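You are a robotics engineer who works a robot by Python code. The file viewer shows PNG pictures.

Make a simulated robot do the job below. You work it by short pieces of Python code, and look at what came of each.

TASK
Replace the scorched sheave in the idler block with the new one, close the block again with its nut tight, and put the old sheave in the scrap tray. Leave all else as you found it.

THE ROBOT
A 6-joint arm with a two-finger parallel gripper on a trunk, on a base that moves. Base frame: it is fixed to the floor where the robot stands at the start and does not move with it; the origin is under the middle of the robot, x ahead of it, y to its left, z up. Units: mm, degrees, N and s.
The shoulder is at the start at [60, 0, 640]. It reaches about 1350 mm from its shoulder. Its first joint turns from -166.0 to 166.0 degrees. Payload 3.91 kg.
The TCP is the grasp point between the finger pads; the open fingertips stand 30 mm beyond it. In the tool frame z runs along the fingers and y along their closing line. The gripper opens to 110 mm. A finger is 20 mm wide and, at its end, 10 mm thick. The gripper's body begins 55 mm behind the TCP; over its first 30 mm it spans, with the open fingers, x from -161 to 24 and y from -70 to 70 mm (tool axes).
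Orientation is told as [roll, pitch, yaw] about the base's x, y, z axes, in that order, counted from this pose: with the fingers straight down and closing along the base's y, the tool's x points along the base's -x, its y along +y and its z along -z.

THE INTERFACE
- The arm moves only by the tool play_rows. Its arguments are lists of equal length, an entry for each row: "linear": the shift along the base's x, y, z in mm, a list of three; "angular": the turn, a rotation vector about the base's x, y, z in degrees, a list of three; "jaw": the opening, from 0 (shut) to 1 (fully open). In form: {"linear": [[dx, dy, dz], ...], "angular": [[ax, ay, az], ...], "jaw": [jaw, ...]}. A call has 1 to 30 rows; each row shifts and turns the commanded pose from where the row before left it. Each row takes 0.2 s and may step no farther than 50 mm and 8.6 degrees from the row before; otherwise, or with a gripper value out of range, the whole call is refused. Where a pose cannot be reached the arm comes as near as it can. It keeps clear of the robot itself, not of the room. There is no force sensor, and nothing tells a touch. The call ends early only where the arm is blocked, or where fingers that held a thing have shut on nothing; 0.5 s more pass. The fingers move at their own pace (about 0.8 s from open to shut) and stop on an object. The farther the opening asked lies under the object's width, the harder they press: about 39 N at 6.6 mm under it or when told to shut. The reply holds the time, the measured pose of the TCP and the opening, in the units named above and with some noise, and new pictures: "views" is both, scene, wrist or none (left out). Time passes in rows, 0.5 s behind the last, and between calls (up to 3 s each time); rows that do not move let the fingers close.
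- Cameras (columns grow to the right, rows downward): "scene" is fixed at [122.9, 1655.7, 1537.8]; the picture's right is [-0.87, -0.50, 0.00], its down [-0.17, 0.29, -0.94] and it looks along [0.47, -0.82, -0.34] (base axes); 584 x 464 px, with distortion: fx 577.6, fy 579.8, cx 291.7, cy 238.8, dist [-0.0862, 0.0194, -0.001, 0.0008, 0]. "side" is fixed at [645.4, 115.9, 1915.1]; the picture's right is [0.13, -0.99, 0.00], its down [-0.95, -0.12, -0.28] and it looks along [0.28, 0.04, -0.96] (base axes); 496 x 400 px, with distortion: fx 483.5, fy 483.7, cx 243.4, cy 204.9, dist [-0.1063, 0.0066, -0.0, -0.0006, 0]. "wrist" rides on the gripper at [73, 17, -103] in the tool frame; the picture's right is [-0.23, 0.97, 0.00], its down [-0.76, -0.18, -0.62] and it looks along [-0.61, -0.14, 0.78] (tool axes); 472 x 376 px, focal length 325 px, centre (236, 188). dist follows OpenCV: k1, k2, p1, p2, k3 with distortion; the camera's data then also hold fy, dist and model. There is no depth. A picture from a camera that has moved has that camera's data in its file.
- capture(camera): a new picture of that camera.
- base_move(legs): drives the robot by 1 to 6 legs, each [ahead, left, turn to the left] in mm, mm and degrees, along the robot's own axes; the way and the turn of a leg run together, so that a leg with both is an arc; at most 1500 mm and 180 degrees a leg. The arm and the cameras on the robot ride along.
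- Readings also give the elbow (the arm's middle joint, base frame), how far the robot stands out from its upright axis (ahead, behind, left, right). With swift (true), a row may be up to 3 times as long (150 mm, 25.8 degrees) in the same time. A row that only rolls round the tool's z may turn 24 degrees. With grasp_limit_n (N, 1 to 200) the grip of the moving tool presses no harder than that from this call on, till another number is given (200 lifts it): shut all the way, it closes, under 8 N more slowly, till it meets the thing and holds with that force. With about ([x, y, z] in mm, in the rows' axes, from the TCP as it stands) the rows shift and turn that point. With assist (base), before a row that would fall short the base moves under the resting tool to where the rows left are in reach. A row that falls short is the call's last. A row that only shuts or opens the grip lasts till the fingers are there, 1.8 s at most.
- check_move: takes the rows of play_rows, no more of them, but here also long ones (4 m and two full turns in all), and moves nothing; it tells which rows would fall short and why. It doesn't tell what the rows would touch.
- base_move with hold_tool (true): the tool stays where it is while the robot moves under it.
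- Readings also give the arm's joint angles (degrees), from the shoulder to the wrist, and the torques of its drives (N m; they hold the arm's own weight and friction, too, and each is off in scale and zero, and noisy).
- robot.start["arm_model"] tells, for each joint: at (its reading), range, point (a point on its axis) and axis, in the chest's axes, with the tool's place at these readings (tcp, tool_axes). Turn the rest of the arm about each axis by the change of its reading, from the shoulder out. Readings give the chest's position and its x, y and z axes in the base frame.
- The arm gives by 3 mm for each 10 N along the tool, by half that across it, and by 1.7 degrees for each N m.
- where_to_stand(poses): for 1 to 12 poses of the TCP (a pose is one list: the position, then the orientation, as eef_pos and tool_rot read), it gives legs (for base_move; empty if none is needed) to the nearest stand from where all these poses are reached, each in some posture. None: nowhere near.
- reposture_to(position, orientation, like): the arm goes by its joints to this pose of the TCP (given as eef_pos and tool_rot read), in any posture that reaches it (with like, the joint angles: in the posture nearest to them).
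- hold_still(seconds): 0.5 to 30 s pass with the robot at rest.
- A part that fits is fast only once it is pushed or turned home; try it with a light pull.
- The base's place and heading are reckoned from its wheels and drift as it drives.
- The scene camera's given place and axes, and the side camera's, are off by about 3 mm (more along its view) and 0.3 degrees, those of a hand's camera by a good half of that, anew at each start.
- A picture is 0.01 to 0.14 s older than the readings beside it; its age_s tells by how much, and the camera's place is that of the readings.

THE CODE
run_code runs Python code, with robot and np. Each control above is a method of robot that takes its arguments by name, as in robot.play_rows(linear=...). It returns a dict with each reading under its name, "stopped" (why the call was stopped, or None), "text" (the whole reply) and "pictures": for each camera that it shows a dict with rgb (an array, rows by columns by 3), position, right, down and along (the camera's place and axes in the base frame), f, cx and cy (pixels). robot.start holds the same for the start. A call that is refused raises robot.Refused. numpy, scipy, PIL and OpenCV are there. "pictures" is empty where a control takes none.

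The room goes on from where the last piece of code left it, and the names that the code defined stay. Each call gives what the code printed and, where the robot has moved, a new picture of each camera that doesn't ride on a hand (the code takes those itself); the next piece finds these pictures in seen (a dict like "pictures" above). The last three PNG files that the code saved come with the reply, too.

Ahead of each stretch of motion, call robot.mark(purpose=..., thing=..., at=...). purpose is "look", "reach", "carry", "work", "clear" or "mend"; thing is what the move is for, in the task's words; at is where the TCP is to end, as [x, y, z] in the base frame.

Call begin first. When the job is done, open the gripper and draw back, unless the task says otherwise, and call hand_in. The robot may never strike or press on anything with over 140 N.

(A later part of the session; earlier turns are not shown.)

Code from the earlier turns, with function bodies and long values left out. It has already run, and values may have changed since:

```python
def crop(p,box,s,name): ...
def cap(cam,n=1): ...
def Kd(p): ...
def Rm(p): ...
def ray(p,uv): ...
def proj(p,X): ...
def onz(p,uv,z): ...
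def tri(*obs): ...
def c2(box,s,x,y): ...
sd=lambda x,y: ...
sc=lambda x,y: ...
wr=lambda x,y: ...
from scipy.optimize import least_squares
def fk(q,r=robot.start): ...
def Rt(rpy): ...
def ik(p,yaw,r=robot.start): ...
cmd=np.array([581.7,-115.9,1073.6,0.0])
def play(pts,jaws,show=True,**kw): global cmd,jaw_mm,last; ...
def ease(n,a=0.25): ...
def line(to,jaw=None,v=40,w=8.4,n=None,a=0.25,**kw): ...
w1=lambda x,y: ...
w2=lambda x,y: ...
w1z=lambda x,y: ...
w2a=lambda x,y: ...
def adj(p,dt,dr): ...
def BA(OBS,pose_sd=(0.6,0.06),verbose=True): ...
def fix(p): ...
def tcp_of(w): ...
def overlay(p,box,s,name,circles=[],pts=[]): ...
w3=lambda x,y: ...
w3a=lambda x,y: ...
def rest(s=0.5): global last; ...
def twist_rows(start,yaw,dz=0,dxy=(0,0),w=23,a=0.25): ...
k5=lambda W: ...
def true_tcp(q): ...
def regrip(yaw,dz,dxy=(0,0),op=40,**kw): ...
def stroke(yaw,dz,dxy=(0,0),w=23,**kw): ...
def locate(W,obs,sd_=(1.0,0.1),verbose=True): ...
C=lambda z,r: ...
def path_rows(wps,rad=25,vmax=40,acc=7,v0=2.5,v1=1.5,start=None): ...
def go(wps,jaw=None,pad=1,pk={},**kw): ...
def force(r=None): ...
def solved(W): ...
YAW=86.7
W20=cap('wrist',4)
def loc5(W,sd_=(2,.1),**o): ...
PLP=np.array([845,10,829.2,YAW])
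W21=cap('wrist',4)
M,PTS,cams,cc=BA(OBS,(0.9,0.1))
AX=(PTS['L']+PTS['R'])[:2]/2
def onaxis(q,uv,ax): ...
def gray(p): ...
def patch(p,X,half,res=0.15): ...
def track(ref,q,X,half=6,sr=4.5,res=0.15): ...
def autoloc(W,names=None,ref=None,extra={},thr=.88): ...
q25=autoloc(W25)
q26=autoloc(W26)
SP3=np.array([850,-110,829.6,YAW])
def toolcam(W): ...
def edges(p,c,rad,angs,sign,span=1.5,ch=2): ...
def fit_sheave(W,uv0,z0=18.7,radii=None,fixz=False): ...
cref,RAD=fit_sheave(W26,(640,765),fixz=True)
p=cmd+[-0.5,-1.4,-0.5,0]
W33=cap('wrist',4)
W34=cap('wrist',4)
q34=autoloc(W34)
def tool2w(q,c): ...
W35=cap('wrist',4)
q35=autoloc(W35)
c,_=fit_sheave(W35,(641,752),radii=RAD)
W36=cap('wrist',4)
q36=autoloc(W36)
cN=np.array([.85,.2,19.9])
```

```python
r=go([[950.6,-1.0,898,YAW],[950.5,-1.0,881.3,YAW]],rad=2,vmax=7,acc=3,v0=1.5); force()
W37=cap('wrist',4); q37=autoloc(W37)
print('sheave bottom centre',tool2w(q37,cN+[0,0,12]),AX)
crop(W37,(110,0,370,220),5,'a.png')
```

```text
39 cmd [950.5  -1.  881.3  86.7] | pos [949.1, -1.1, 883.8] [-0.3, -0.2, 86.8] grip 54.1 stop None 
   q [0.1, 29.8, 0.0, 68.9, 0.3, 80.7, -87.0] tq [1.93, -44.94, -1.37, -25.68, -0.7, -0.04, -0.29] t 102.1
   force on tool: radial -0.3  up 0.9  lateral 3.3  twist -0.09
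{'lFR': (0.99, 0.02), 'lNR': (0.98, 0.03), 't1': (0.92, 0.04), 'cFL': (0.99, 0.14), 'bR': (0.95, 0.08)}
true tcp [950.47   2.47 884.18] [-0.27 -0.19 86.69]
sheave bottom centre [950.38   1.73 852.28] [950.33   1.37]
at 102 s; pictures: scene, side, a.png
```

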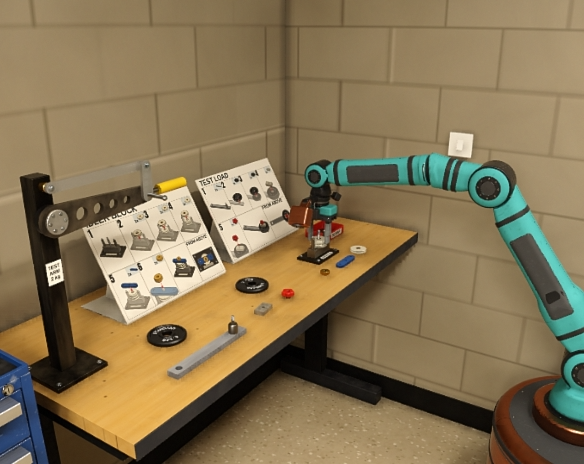

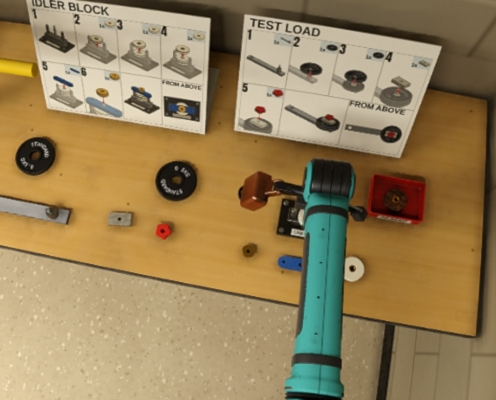

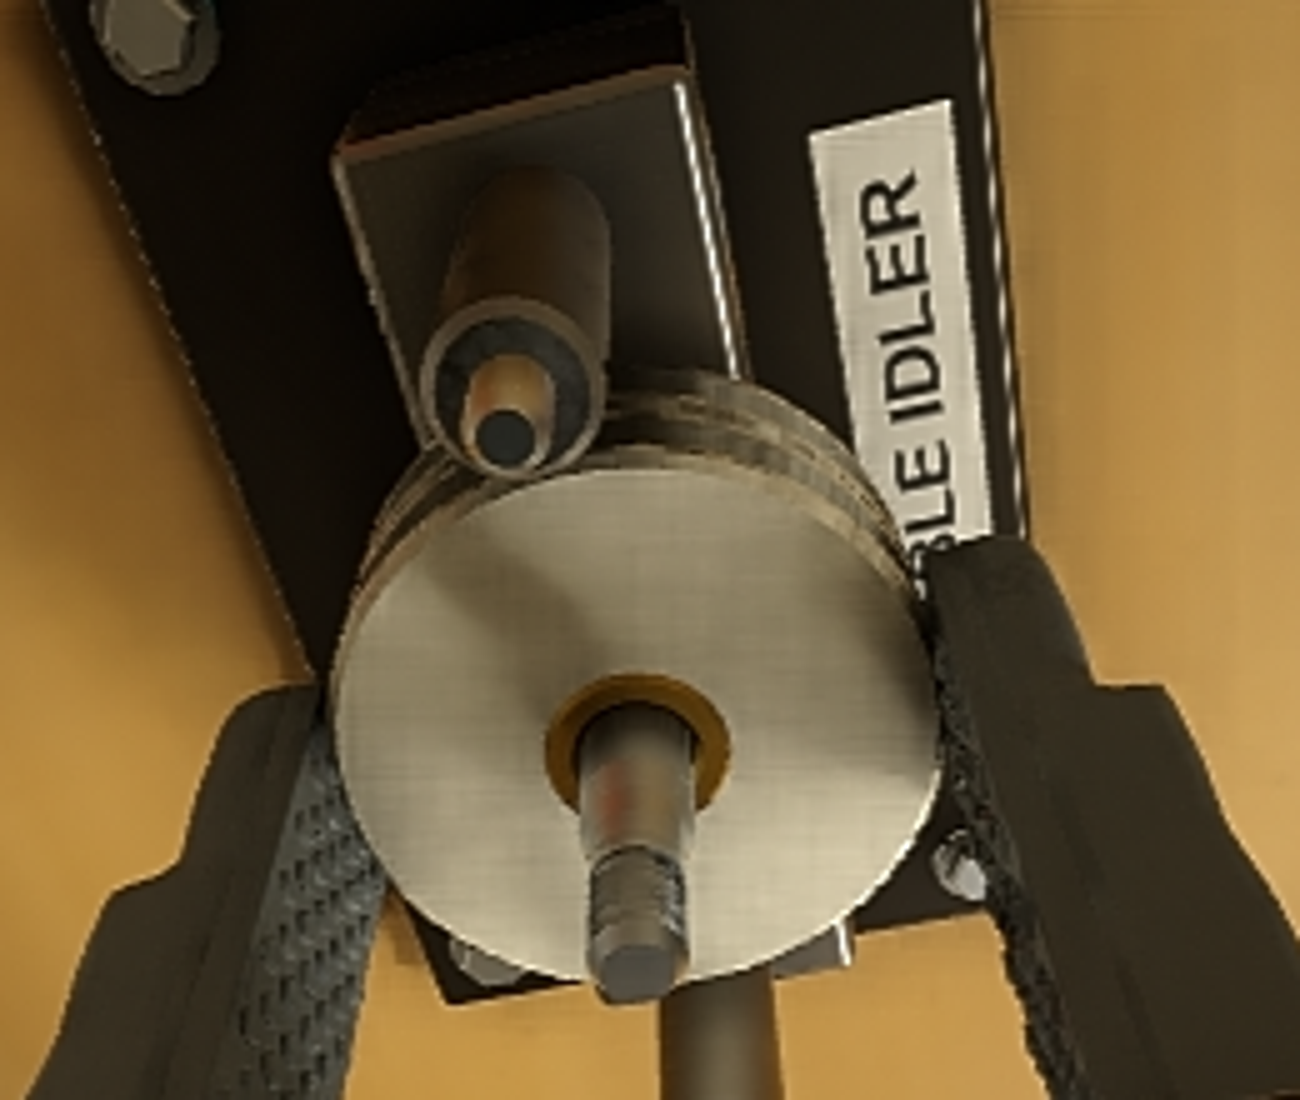

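```python
robot.mark(purpose='clear',thing='new sheave',at=cmd[:3].tolist())
r=play([cmd],[69]); force()
W38=cap('wrist',4); q38=autoloc(W38)
G=SP3+[0,-0.3,0.6,0]
robot.mark(purpose='reach',thing='top sheave on the bench',at=G[:3].tolist())
r=go([[*cmd[:2],965,YAW],[*G[:2],945,YAW],G],rad=[(35,50),(55,70)],acc=5); force()
W39=cap('wrist',4); print(tcp_of(W39))
crop(W38,(110,0,370,220),5,'a.png');crop(W39,(110,0,370,220),5,'b.png')
```

```text
40 cmd [950.5  -1.  881.3  86.7] | pos [949.8, -2.1, 881.8] [0.3, -0.1, 86.8] grip 69.5 stop None 
   q [0.1, 30.0, 0.0, 68.7, 0.0, 81.1, -87.0] tq [-2.5, -45.97, -1.09, -26.8, 0.19, 0.1, -0.17] t 102.9
   force on tool: radial 0.0  up -0.8  lateral -0.6  twist 0.03
{'lFR': (0.99, 0.09), 'lNR': (0.98, 0.07), 'lNL': (0.91, 0.06), 't1': (0.92, 0.07), 'cFL': (1.0, 0.12), 'cNL': (0.91, 0.45), 'sNL': (0.89, 0.17), 'bR': (0.94, 0.22)}
true tcp [950.29  -0.16 882.28] [ 0.14  0.01 86.76]
41 cmd [ 850.  -110.3  830.2   86.7] | pos [850.2, -110.6, 829.5] [0.3, -0.1, 86.8] grip 69.5 stop None 
   q [8.0, 21.6, 0.0, 87.4, 0.0, 71.0, -94.8] tq [-2.59, -39.71, -1.39, -26.22, 0.18, -0.04, -0.13] t 106.2
   force on tool: radial -0.3  up -2.1  lateral -0.6  twist 0.07
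(array([ 850.32, -108.09,  830.48]), array([ 0.26, -0.04, 86.7 ]))
at 106 s; pictures: scene, side, a.png, b.png
```

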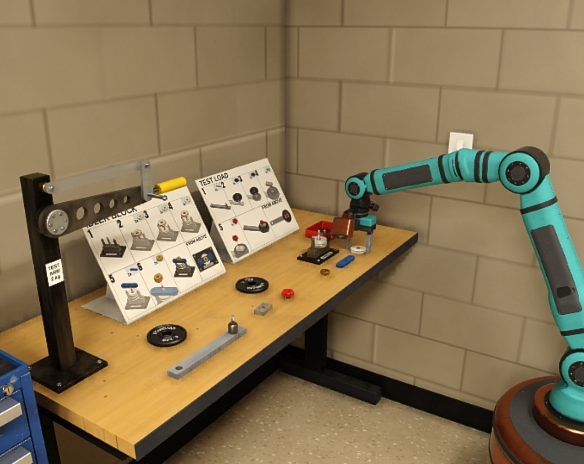

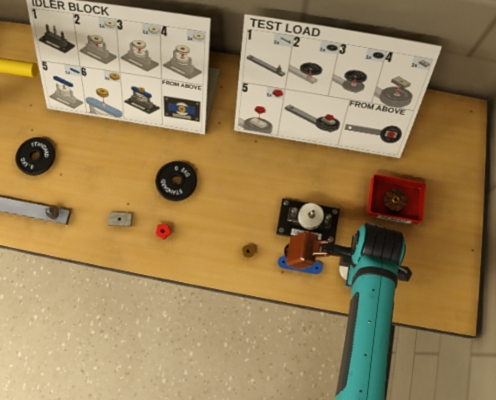

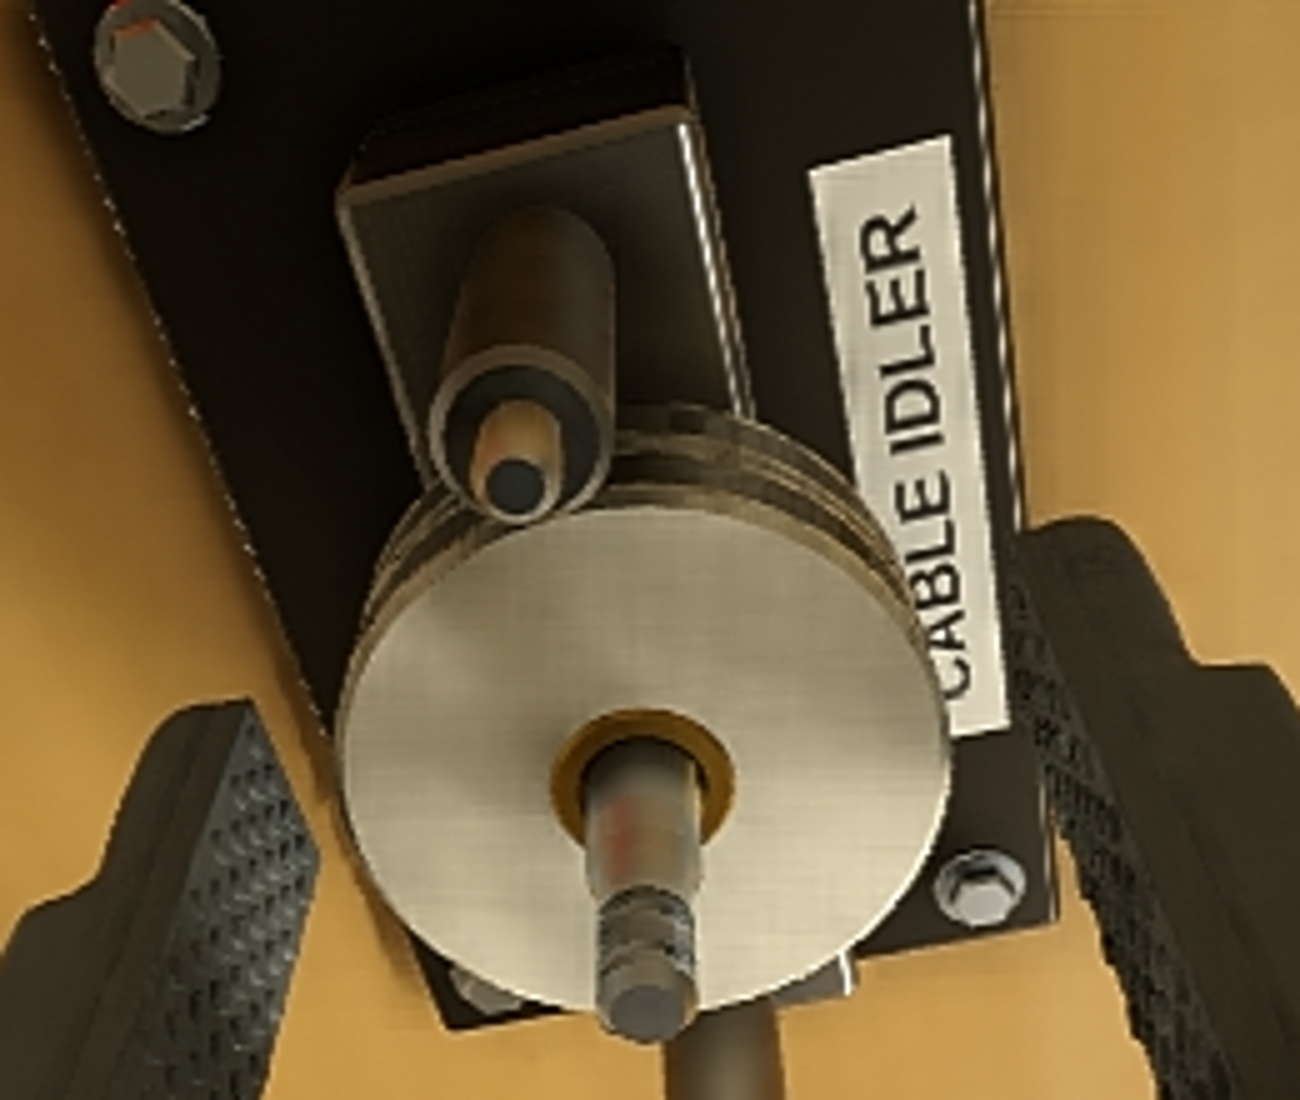

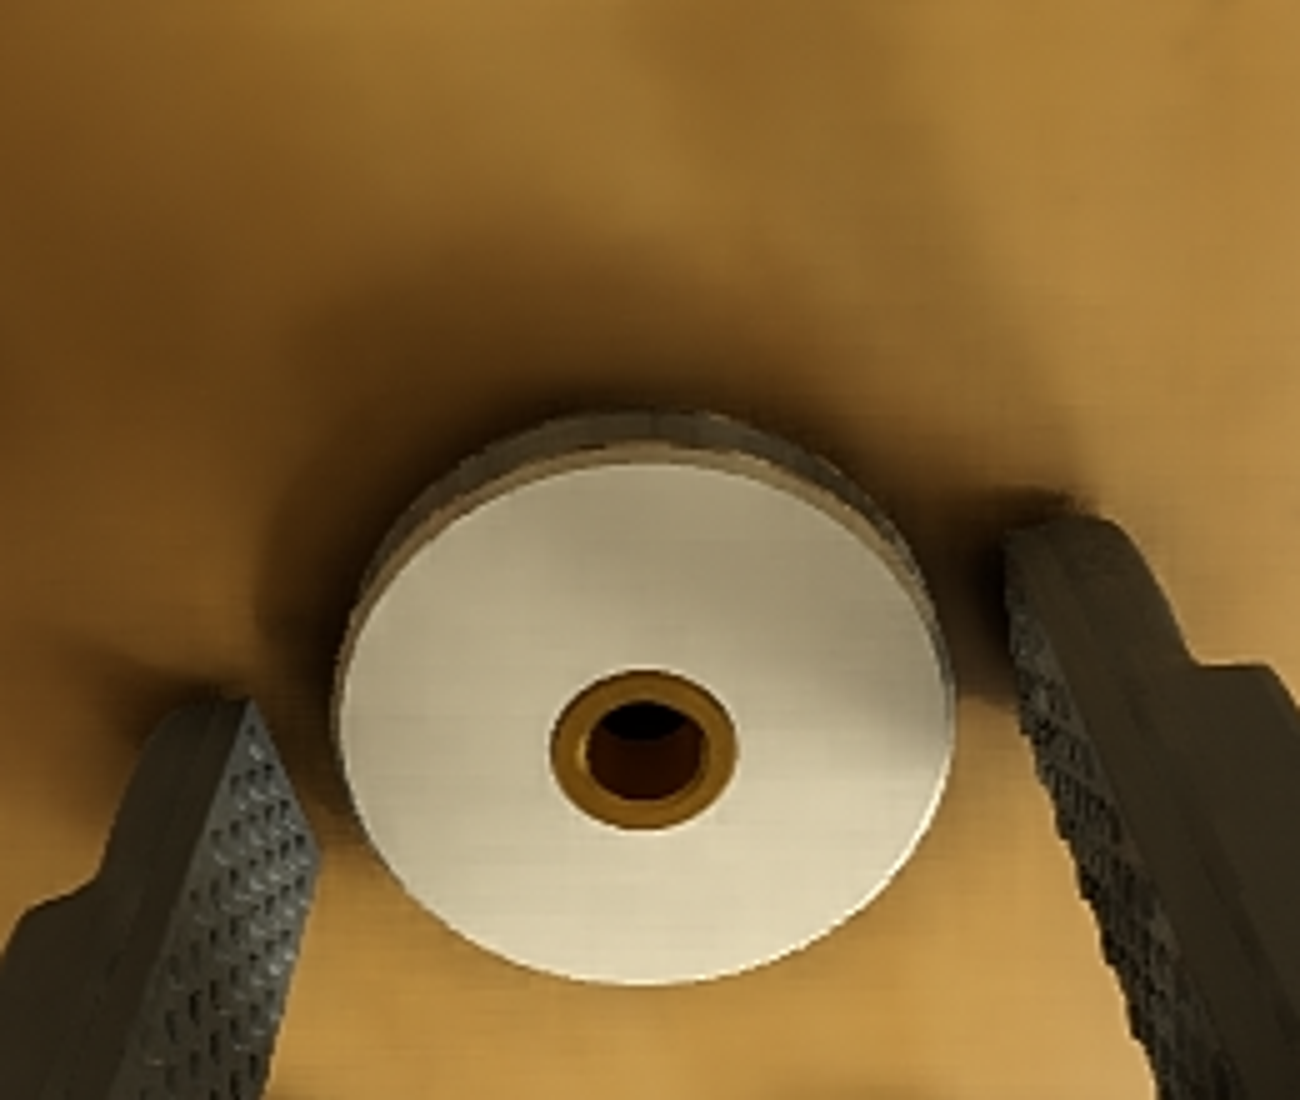

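```python
c,_=fit_sheave(W39,(644,750),radii=RAD)
r=play([cmd],[0]); force()
W40=cap('wrist',4); c3,_=fit_sheave(W40,(641,750),radii=RAD)
off=Rt([0,0,YAW])@(c3*[1,1,0]); tx,ty=AX-off[:2]-[0.3,2.0]; print(tx,ty)
robot.mark(purpose='carry',thing='top sheave back onto the axle',at=[tx,ty,895])
r=go([[*cmd[:2],960,YAW],[tx,ty,975,YAW],[tx,ty,929,YAW]],rad=[(80,55),(55,38)],acc=5,pad=2); force()
W41=cap('wrist',4); print(tcp_of(W41)); q41=autoloc(W41); c,_=fit_sheave(W41,(641,750),radii=RAD)
print('sheave bottom centre',tool2w(q41,c3+[0,0,12]),AX)
crop(W41,(110,0,370,220),5,'a.png')
```

```text
in tool [ 1.23  0.81 19.44] [ 8.35 27.09] rms 0.14
42 cmd [ 850.  -110.3  830.2   86.7] | pos [850.7, -110.9, 830.0] [0.4, -0.2, 86.8] grip 54.5 stop None 
   q [8.0, 21.7, 0.0, 87.2, 0.1, 71.2, -94.9] tq [-1.89, -38.05, -1.25, -24.87, 0.16, 0.19, -0.19] t 107.2
   force on tool: radial 0.6  up -0.0  lateral -0.5  twist 0.01
in tool [ 1.52  0.25 19.4 ] [ 8.35 27.09] rms 0.24
950.3643864202481 0.8793665779775748
43 cmd [950.36   0.88 929.    86.7 ] | pos [951.5, 0.3, 929.2] [0.4, -0.2, 86.8] grip 54.5 stop None 
   q [0.0, 30.1, 0.0, 63.6, 0.1, 86.4, -86.8] tq [-1.4, -46.01, -1.2, -27.47, 0.29, 0.16, -0.2] t 110.7
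   force on tool: radial 0.1  up -1.2  lateral -1.0  twist 0.00
(array([951.38,   1.77, 931.79]), array([ 0.4 , -0.  , 86.77]))
{'lFR': (1.0, 0.01), 'lNR': (0.97, 0.01), 'lNL': (0.94, 0.03), 't1': (0.95, 0.01), 't2': (0.97, 0.01), 'bR': (0.94, 0.04)}
true tcp [951.86   2.63 930.52] [ 0.39 -0.   86.78]
in tool [ 1.69  0.31 19.17] [ 8.35 27.09] rms 0.32
sheave bottom centre [951.31   1.14 899.12] [950.33   1.37]
at 111 s; pictures: scene, side, a.png
```

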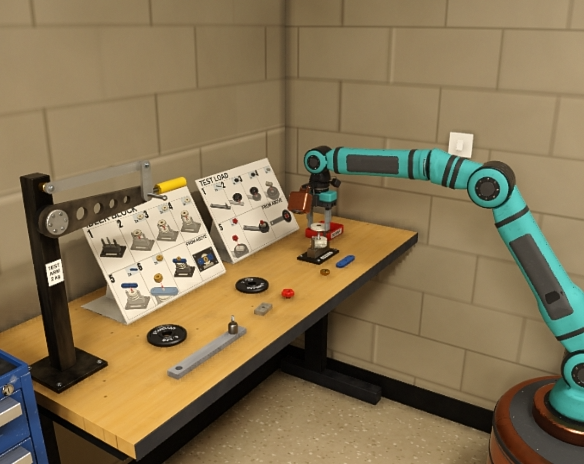

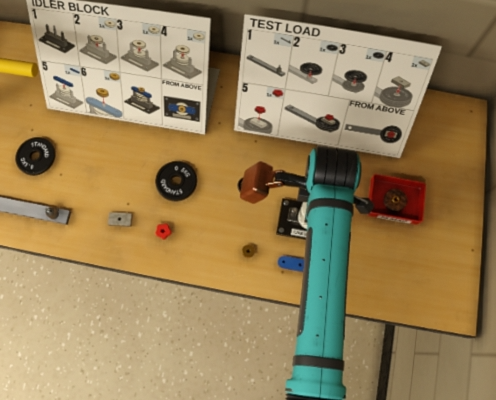

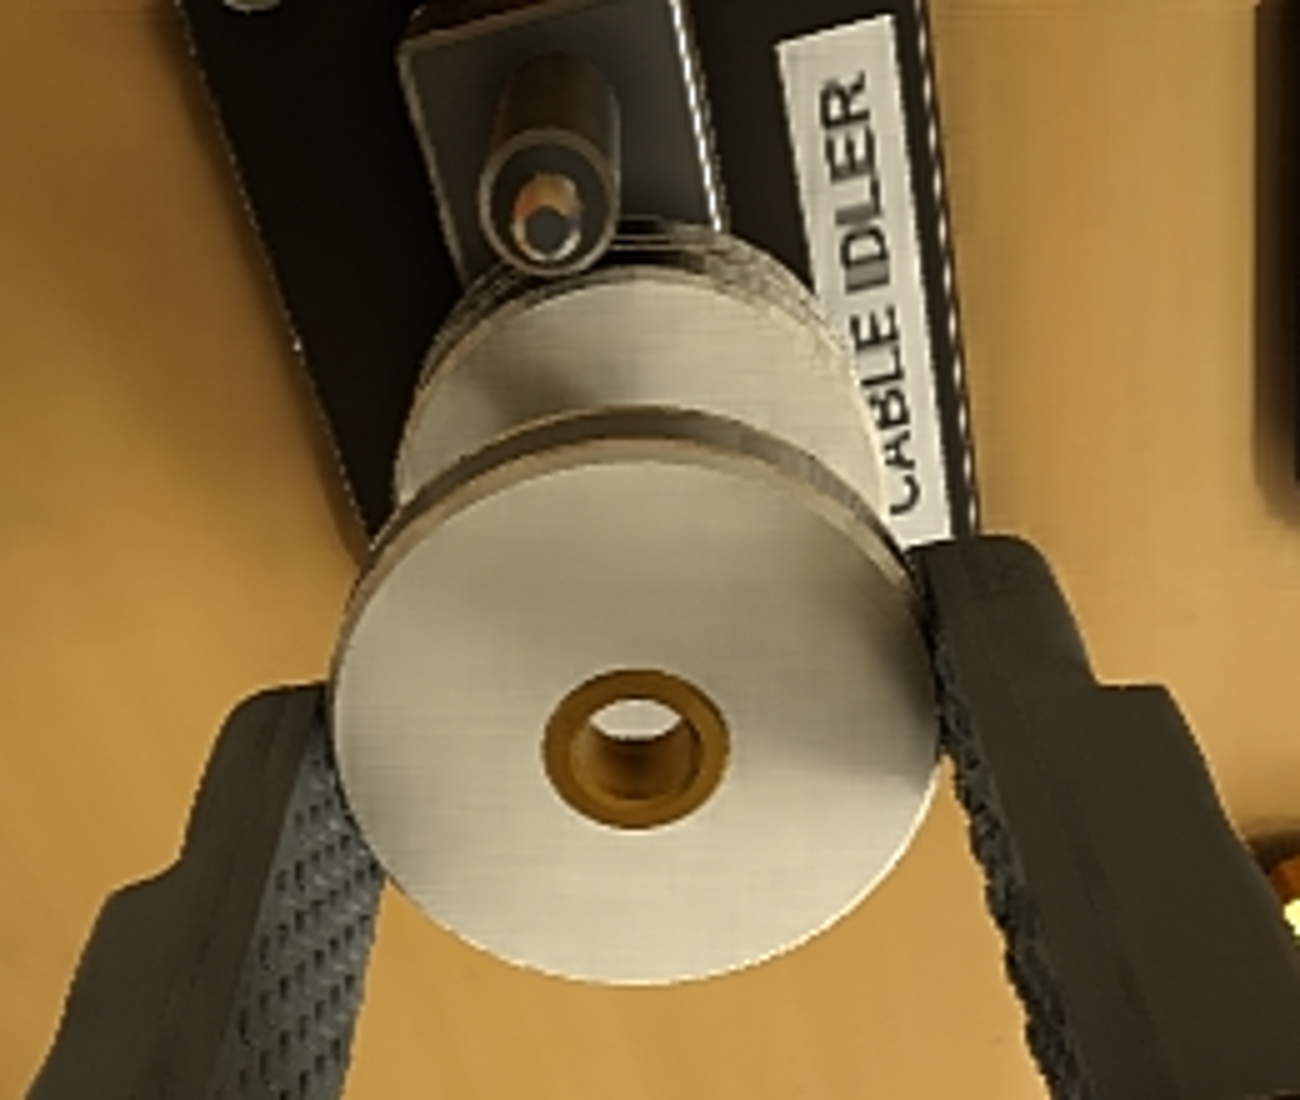

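```python
r=go([[949.8,1.2,926.5,YAW],[949.9,1.2,903,YAW]],rad=2,vmax=5,acc=2,v0=1.2); force()
W42=cap('wrist',4); q42=autoloc(W42)
print('sheave bottom centre',tool2w(q42,c3+[0,0,12]),AX)
crop(W42,(110,0,370,220),5,'a.png')
```

```text
44 cmd [949.9   1.2 903.   86.7] | pos [950.8, 1.2, 903.6] [0.4, 0.0, 86.8] grip 54.5 stop None 
   q [-0.1, 30.0, 0.0, 66.4, 0.1, 83.7, -86.8] tq [-1.97, -46.89, -1.48, -27.45, 0.34, -0.03, -0.23] t 112.5
   force on tool: radial -0.5  up -1.6  lateral -1.3  twist -0.03
{'lFR': (0.99, 0.09), 'lNR': (0.97, 0.17), 't1': (0.9, 0.11), 'bR': (0.97, 0.04), 'pR': (0.89, 0.03)}
true tcp [951.1    3.54 904.85] [ 0.43 -0.04 86.74]
sheave bottom centre [950.53   2.07 873.45] [950.33   1.37]
at 112 s; pictures: scene, side, a.png
```

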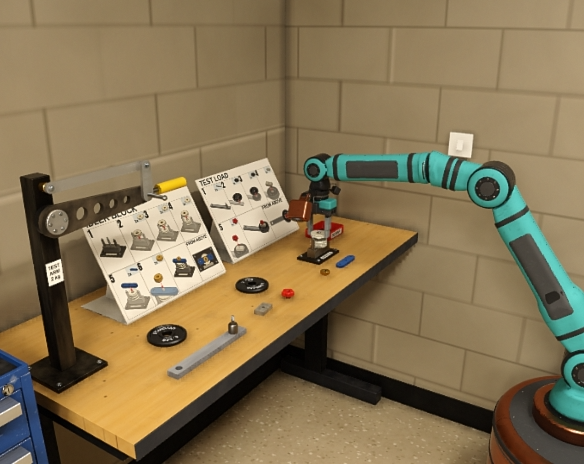

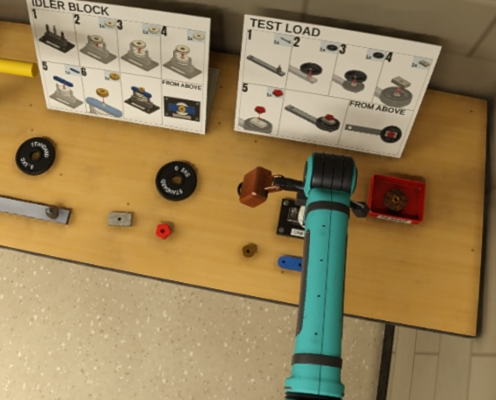

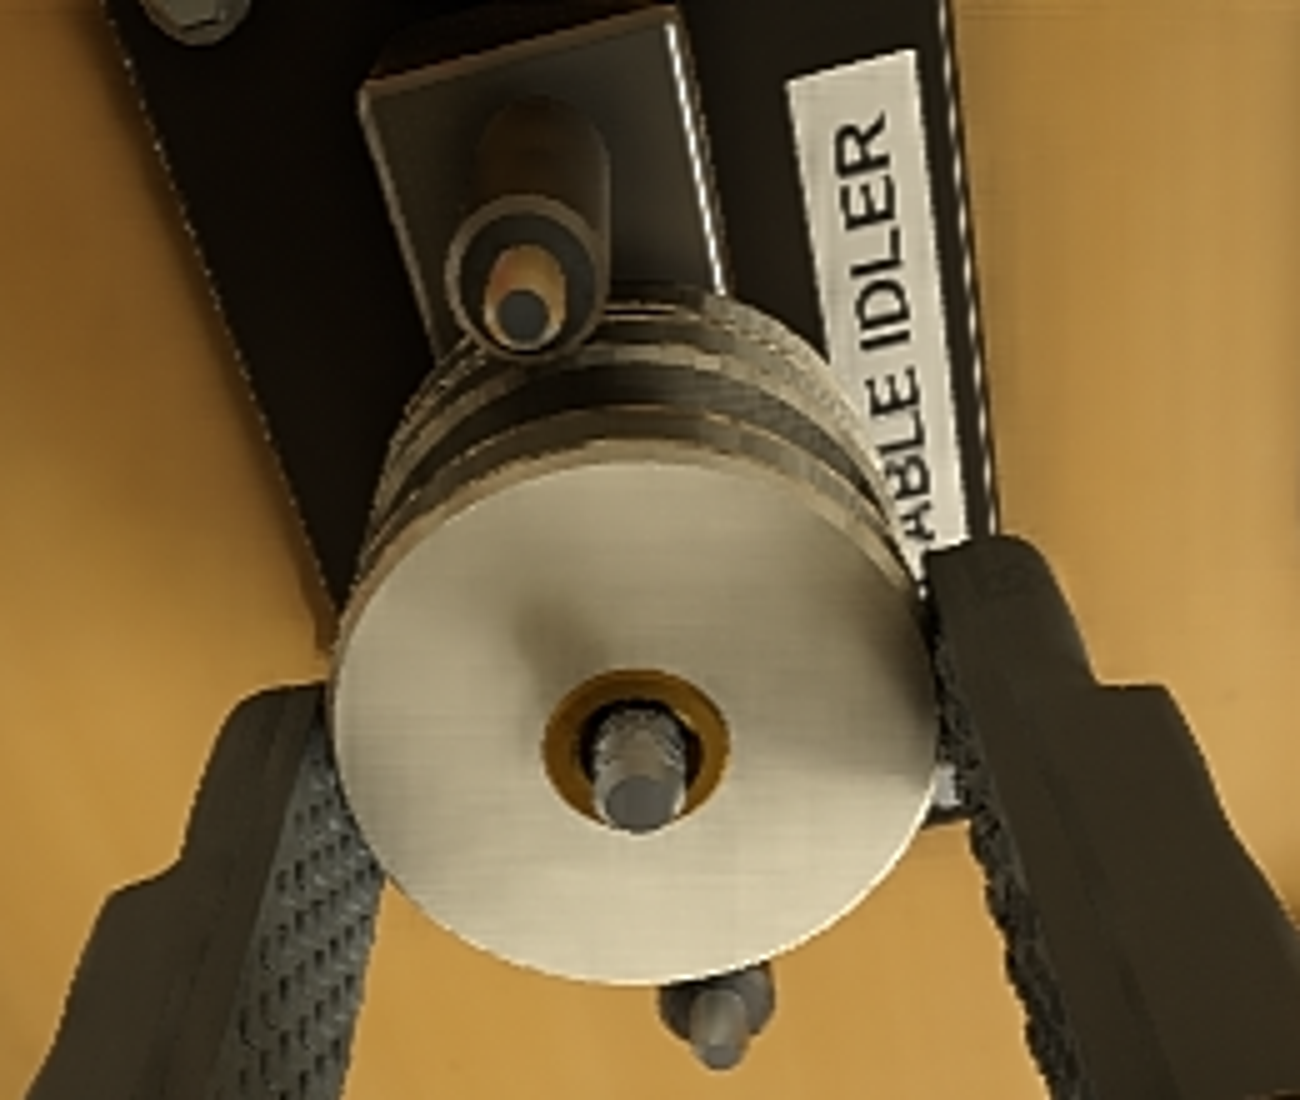

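```python
r=go([[949.9,1.2,892.6,YAW]],vmax=5,acc=3,v0=1.5); force()
W43=cap('wrist',4); q43=autoloc(W43)
print('sheave bottom centre',tool2w(q43,c3+[0,0,12]),AX)
crop(W43,(110,0,370,220),5,'a.png')
```

```text
45 cmd [949.9   1.2 892.6  86.7] | pos [950.3, 1.5, 894.4] [0.1, 0.0, 86.8] grip 54.5 stop None 
   q [-0.1, 30.0, 0.0, 67.5, 0.0, 82.5, -86.7] tq [-2.8, -43.58, -1.42, -24.96, 0.5, 0.68, -0.23] t 113.3
   force on tool: radial 2.3  up 1.9  lateral -2.0  twist -0.03
{'lFR': (1.0, 0.03), 'lNR': (0.98, 0.05), 't1': (0.9, 0.04), 'cFL': (0.95, 0.1), 'bR': (0.97, 0.31), 'pR': (0.88, 0.03), 'stud': (0.9, 0.27)}
true tcp [950.42   3.71 895.09] [ 0.15  0.03 86.76]
sheave bottom centre [950.01   2.19 863.69] [950.33   1.37]
at 113 s; pictures: scene, side, a.png
```

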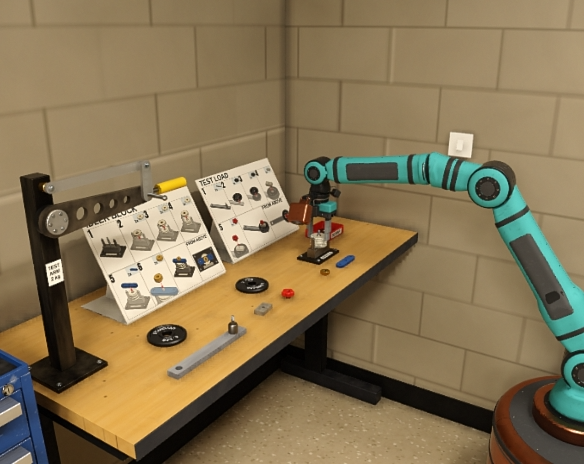

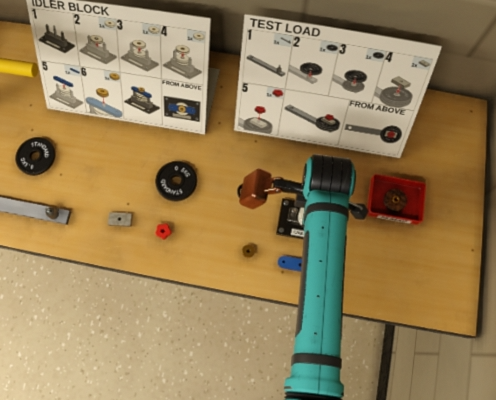

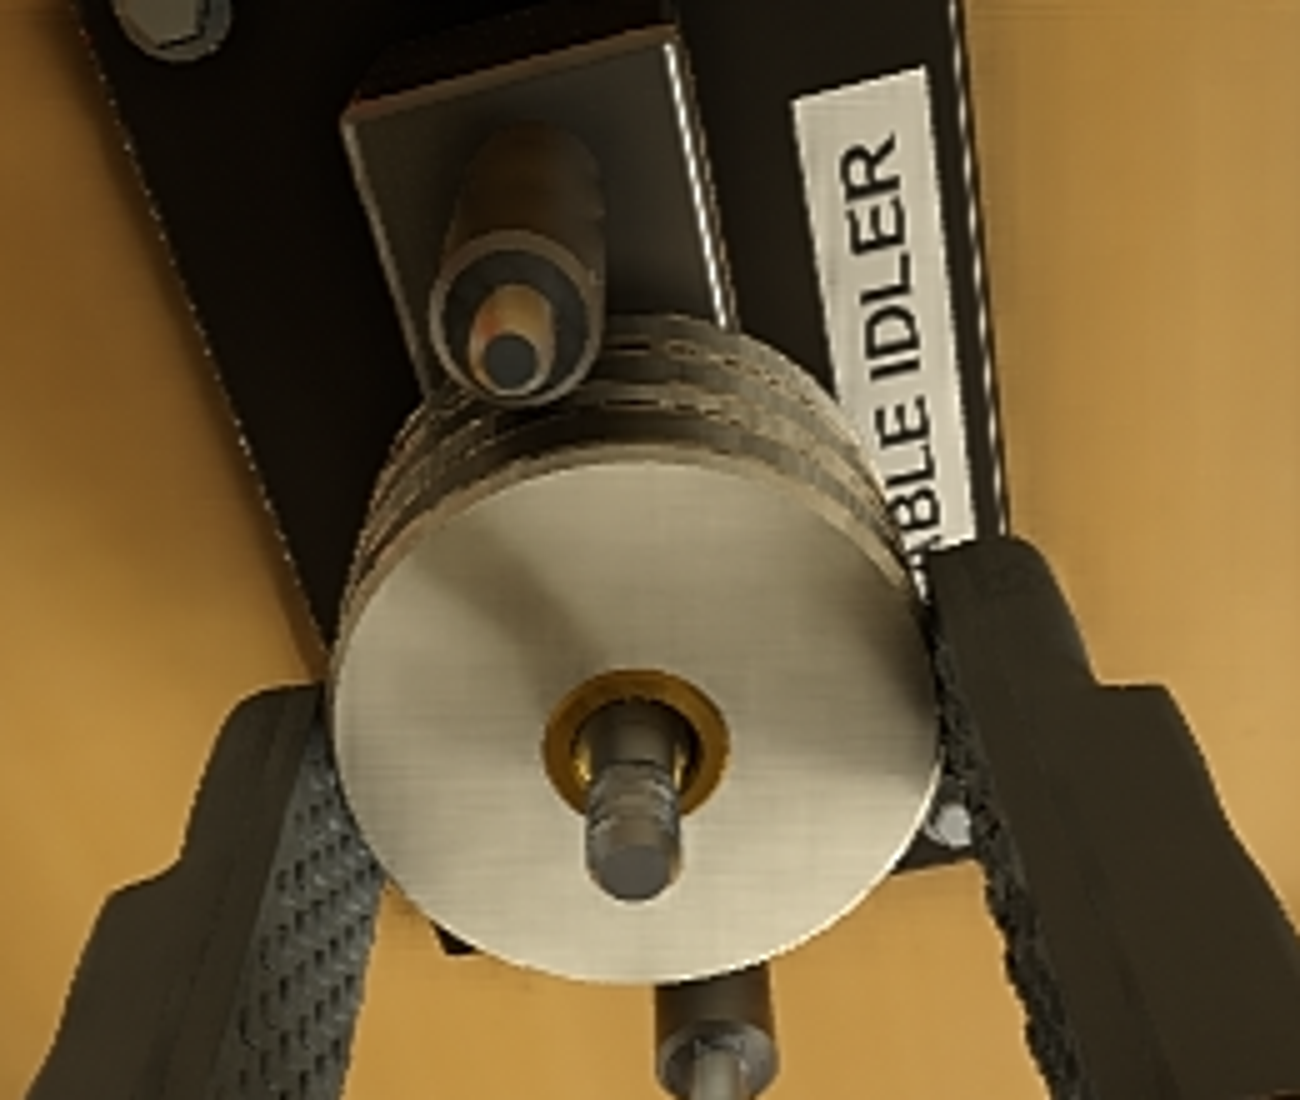

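```python
robot.mark(purpose='clear',thing='top sheave',at=cmd[:3].tolist())
r=play([cmd],[69]); force()
G=PLP+[-0.5,-0.8,0.6,0]
robot.mark(purpose='reach',thing='top plate on the bench',at=G[:3].tolist())
rows=path_rows([[*cmd[:2],968,YAW],[*G[:2],955,YAW],G],rad=[(32,45),(45,70)],acc=5); rows=np.vstack([rows,rows[-1]])
r=play(rows,[69 if p[0]>890 else 44 for p in rows]); force()
W44=cap('wrist',4); print(tcp_of(W44))
crop(W44,(110,0,370,240),5,'a.png')
```

```text
46 cmd [949.9   1.2 892.6  86.7] | pos [949.5, 1.8, 893.1] [0.2, 0.0, 86.8] grip 69.1 stop None 
   q [-0.1, 29.9, 0.0, 67.7, 0.0, 82.4, -86.7] tq [-2.27, -45.98, -1.32, -27.37, 0.32, 0.16, -0.29] t 113.9
   force on tool: radial 0.1  up -1.4  lateral -1.2  twist -0.09
47 cmd [844.5   9.2 829.8  86.7] | pos [845.7, 10.4, 830.2] [0.2, -0.1, 86.8] grip 44.6 stop None 
   q [-0.7, 20.4, 0.0, 89.1, 0.1, 70.5, -86.2] tq [-1.45, -38.7, -1.47, -25.92, 0.23, -0.13, -0.24] t 117.6
   force on tool: radial -0.5  up -1.8  lateral -0.8  twist -0.04
(array([845.66,  10.74, 830.31]), array([ 0.22, -0.13, 86.65]))
at 118 s; pictures: scene, side, a.png
```

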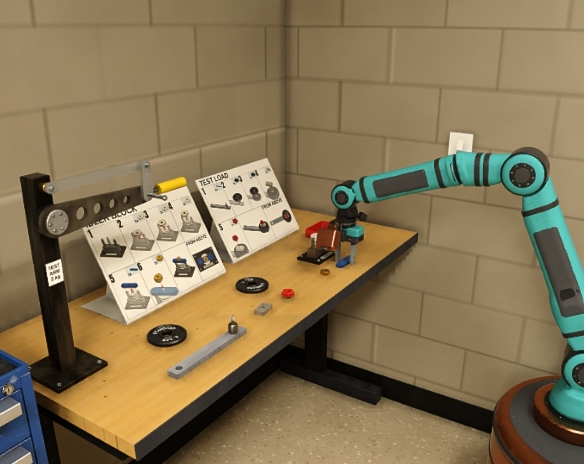

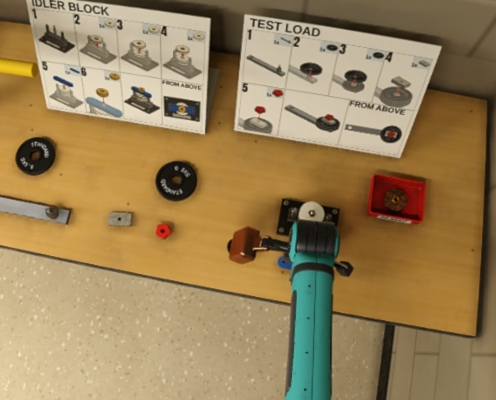

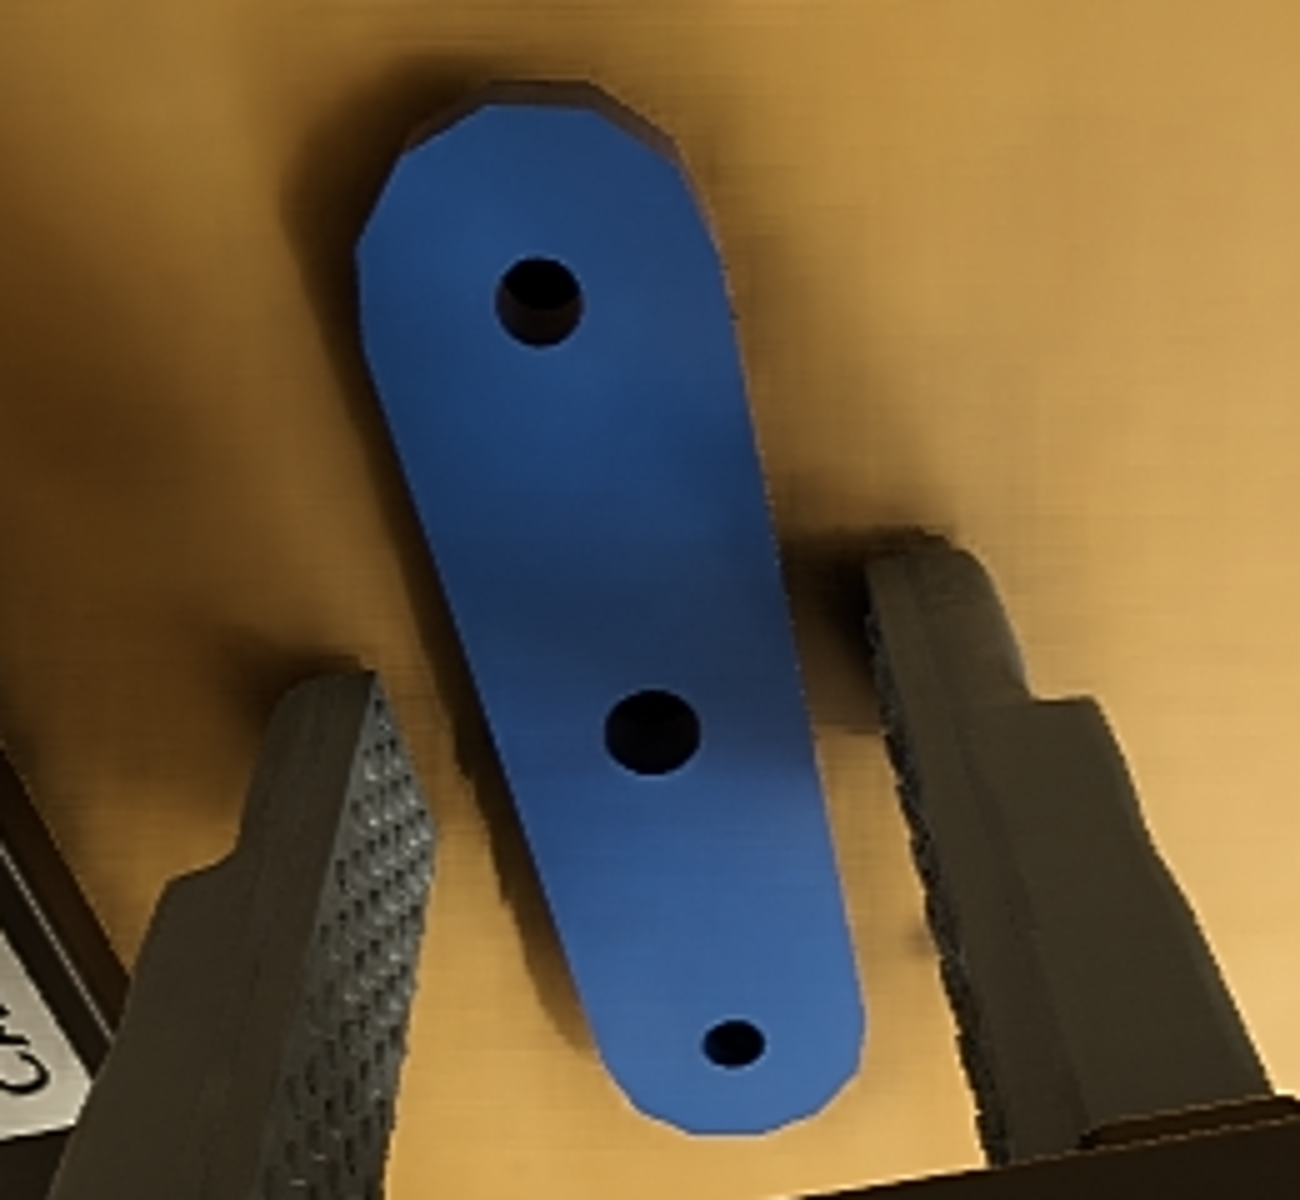

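```python
def fit_plate(W,uv0=(639,743)):
    p=toolcam(W); c=onz(p,k5(W)(*uv0)[1],21.8); D=38.73; x=np.r_[c,0,3.3,4.5]
    def cen(x): u=np.array([np.cos(x[3]),np.sin(x[3]),0]); return [x[:3]+D*u,x[:3],x[:3]-D*u],[x[4],x[5],x[4]]
    for it in range(3):
        E=[edges(p,ci,ri,np.arange(0,360,10),1,2) for ci,ri in zip(*cen(x))]
        def f(x): return np.concatenate([[np.linalg.norm(onz(p,u,ci[2])[:2]-ci[:2])-ri for u in e] for e,ci,ri in zip(E,*cen(x))])
        s=least_squares(f,x,loss='soft_l1',f_scale=.15); x=s.x
    print('plate in tool',x[:3],'turn',np.degrees(x[3]).round(2),x[4:],np.std(s.fun).round(2)); return np.array(cen(x)[0])
H0=fit_plate(W21); q20=loc5(W20,lFR=(789,88),lNR=(915,56),lNL=(978,612),stud=(641,788)); print([tool2w(q20,h) for h in H0])
p=cmd+[-1.2,-0.8,0,0]
r=play([p,p],[36,0]); force()
W45=cap('wrist',4); H=fit_plate(W45)
off=Rt([0,0,YAW])@(H[1]*[1,1,0]); tx,ty=AX-off[:2]-[0.6,2.0]; print(tx,ty)
robot.mark(purpose='carry',thing='top plate back onto the idler block',at=[tx,ty,909])
r=go([[*cmd[:2],960,YAW],[tx,ty,975,YAW],[tx,ty,928,YAW]],rad=[(70,48),(48,38)],acc=5,pad=2); force()
W46=cap('wrist',4); print(tcp_of(W46)); q46=autoloc(W46); H=fit_plate(W46)
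print([tool2w(q46,h+[0,0,8]) for h in H],PTS['R'],AX,PTS['L'])
crop(W46,(110,0,370,240),5,'a.png')
```

```text
plate in tool [ 1.24  0.29 21.24] turn -0.09 [3.22 4.34] 0.08
true tcp [950.72   2.39 908.87] [-0.03  0.29 86.63] chi2 3.6
[array([948.15, -37.61, 887.84]), array([950.37,   1.06, 887.64]), array([952.58,  39.72, 887.44])]
48 cmd [843.3   8.4 829.8  86.7] | pos [844.0, 9.0, 830.4] [0.4, 0.1, 86.9] grip 26.8 stop None 
   q [-0.6, 20.3, 0.0, 89.2, 0.1, 70.5, -86.3] tq [-2.41, -38.87, -1.52, -26.93, 0.2, 0.07, -0.16] t 118.3
   force on tool: radial -0.1  up -3.3  lateral -0.7  twist 0.04
plate in tool [ 1.32  0.21 20.93] turn -0.11 [3.24 4.33] 0.07
950.0167826266081 0.6834497296580002
49 cmd [950.02   0.68 928.    86.7 ] | pos [949.9, 2.1, 927.8] [-0.1, 0.1, 86.9] grip 26.8 stop None 
   q [-0.1, 29.8, 0.0, 64.2, -0.1, 85.6, -86.7] tq [-2.4, -45.66, -1.41, -27.66, 0.24, 0.04, -0.17] t 121.6
   force on tool: radial -0.5  up -1.2  lateral -0.8  twist 0.03
(array([951.11,   3.97, 928.  ]), array([ 0.02,  0.08, 86.72]))
{'lFR': (0.99, 0.0), 'lNL': (0.95, 0.0), 't1': (0.97, 0.0), 't2': (0.98, 0.0), 'bR': (0.97, 0.0)}
true tcp [951.11   3.53 927.99] [ 0.02  0.08 86.72]
plate in tool [ 1.    0.21 21.19] turn -0.06 [3.19 4.09] 0.32
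[array([948.65, -36.17, 898.86]), array([950.83,   2.5 , 898.8 ]), array([953.  ,  41.17, 898.75])] [948.11 -37.31 887.2 ] [950.33   1.37] [952.55  40.05 887.14]
at 122 s; pictures: scene, side, a.png
```

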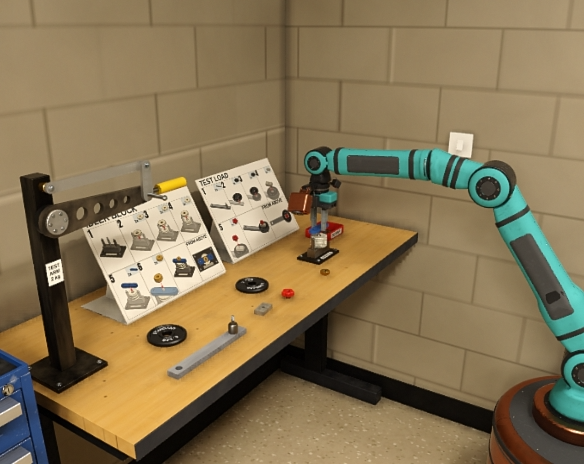

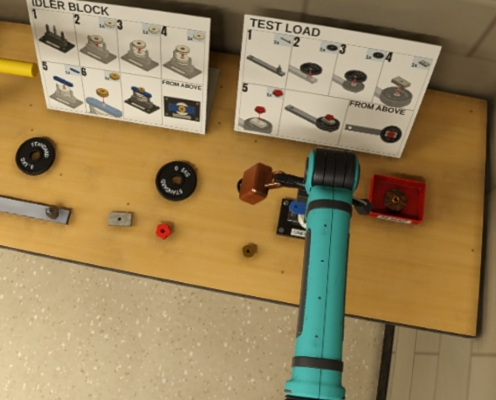

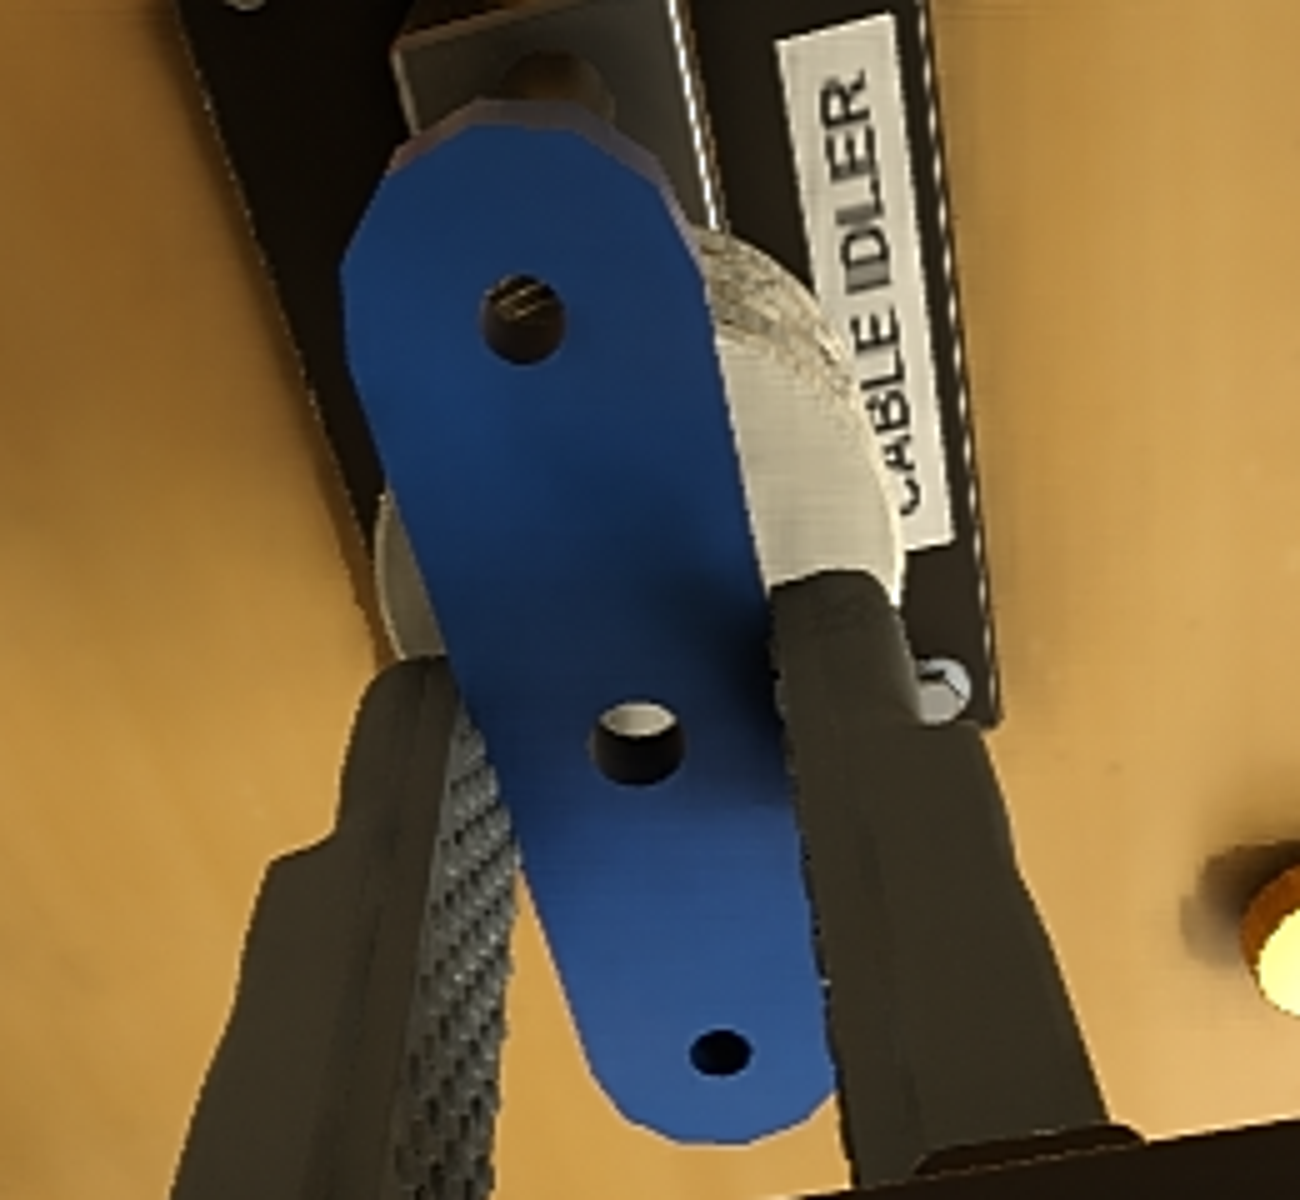

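```python
_=autoloc(W20)
r=go([[949.8,-0.1,926.5,YAW],[949.8,-0.1,919,YAW]],rad=1,vmax=2.5,acc=1.5,v0=1.0); force()
W47=cap('wrist',4); q47=autoloc(W47); H=fit_plate(W45)
print([tool2w(q47,h+[0,0,8]) for h in H])
crop(W47,(110,0,370,240),5,'a.png')
```

```text
{'lFR': (0.99, 0.01), 'lNR': (0.96, 0.02), 'lNL': (0.92, 0.03), 't1': (0.9, 0.01), 'bR': (0.97, 0.03)}
true tcp [950.79   2.49 908.42] [-0.    0.26 86.73]
50 cmd [949.8  -0.1 919.   86.7] | pos [948.8, 0.1, 919.4] [-0.1, 0.0, 86.9] grip 26.8 stop None 
   q [0.0, 29.7, 0.0, 65.3, 0.0, 84.6, -86.8] tq [-1.7, -45.93, -1.12, -27.23, -0.03, 0.09, -0.14] t 123.0
   force on tool: radial -0.1  up -1.0  lateral 0.3  twist 0.06
{'lFR': (0.99, 0.03), 'lNR': (0.99, 0.03), 'lNL': (0.99, 0.2), 't1': (0.94, 0.03), 't2': (0.97, 0.03), 'bR': (0.97, 0.04)}
true tcp [950.35   2.35 919.86] [-0.04  0.13 86.68]
plate in tool [ 1.32  0.21 20.93] turn -0.11 [3.24 4.33] 0.07
[array([947.91, -37.7 , 891.02]), array([950.08,   0.97, 890.93]), array([952.25,  39.64, 890.84])]
at 123 s; pictures: scene, side, a.png
```

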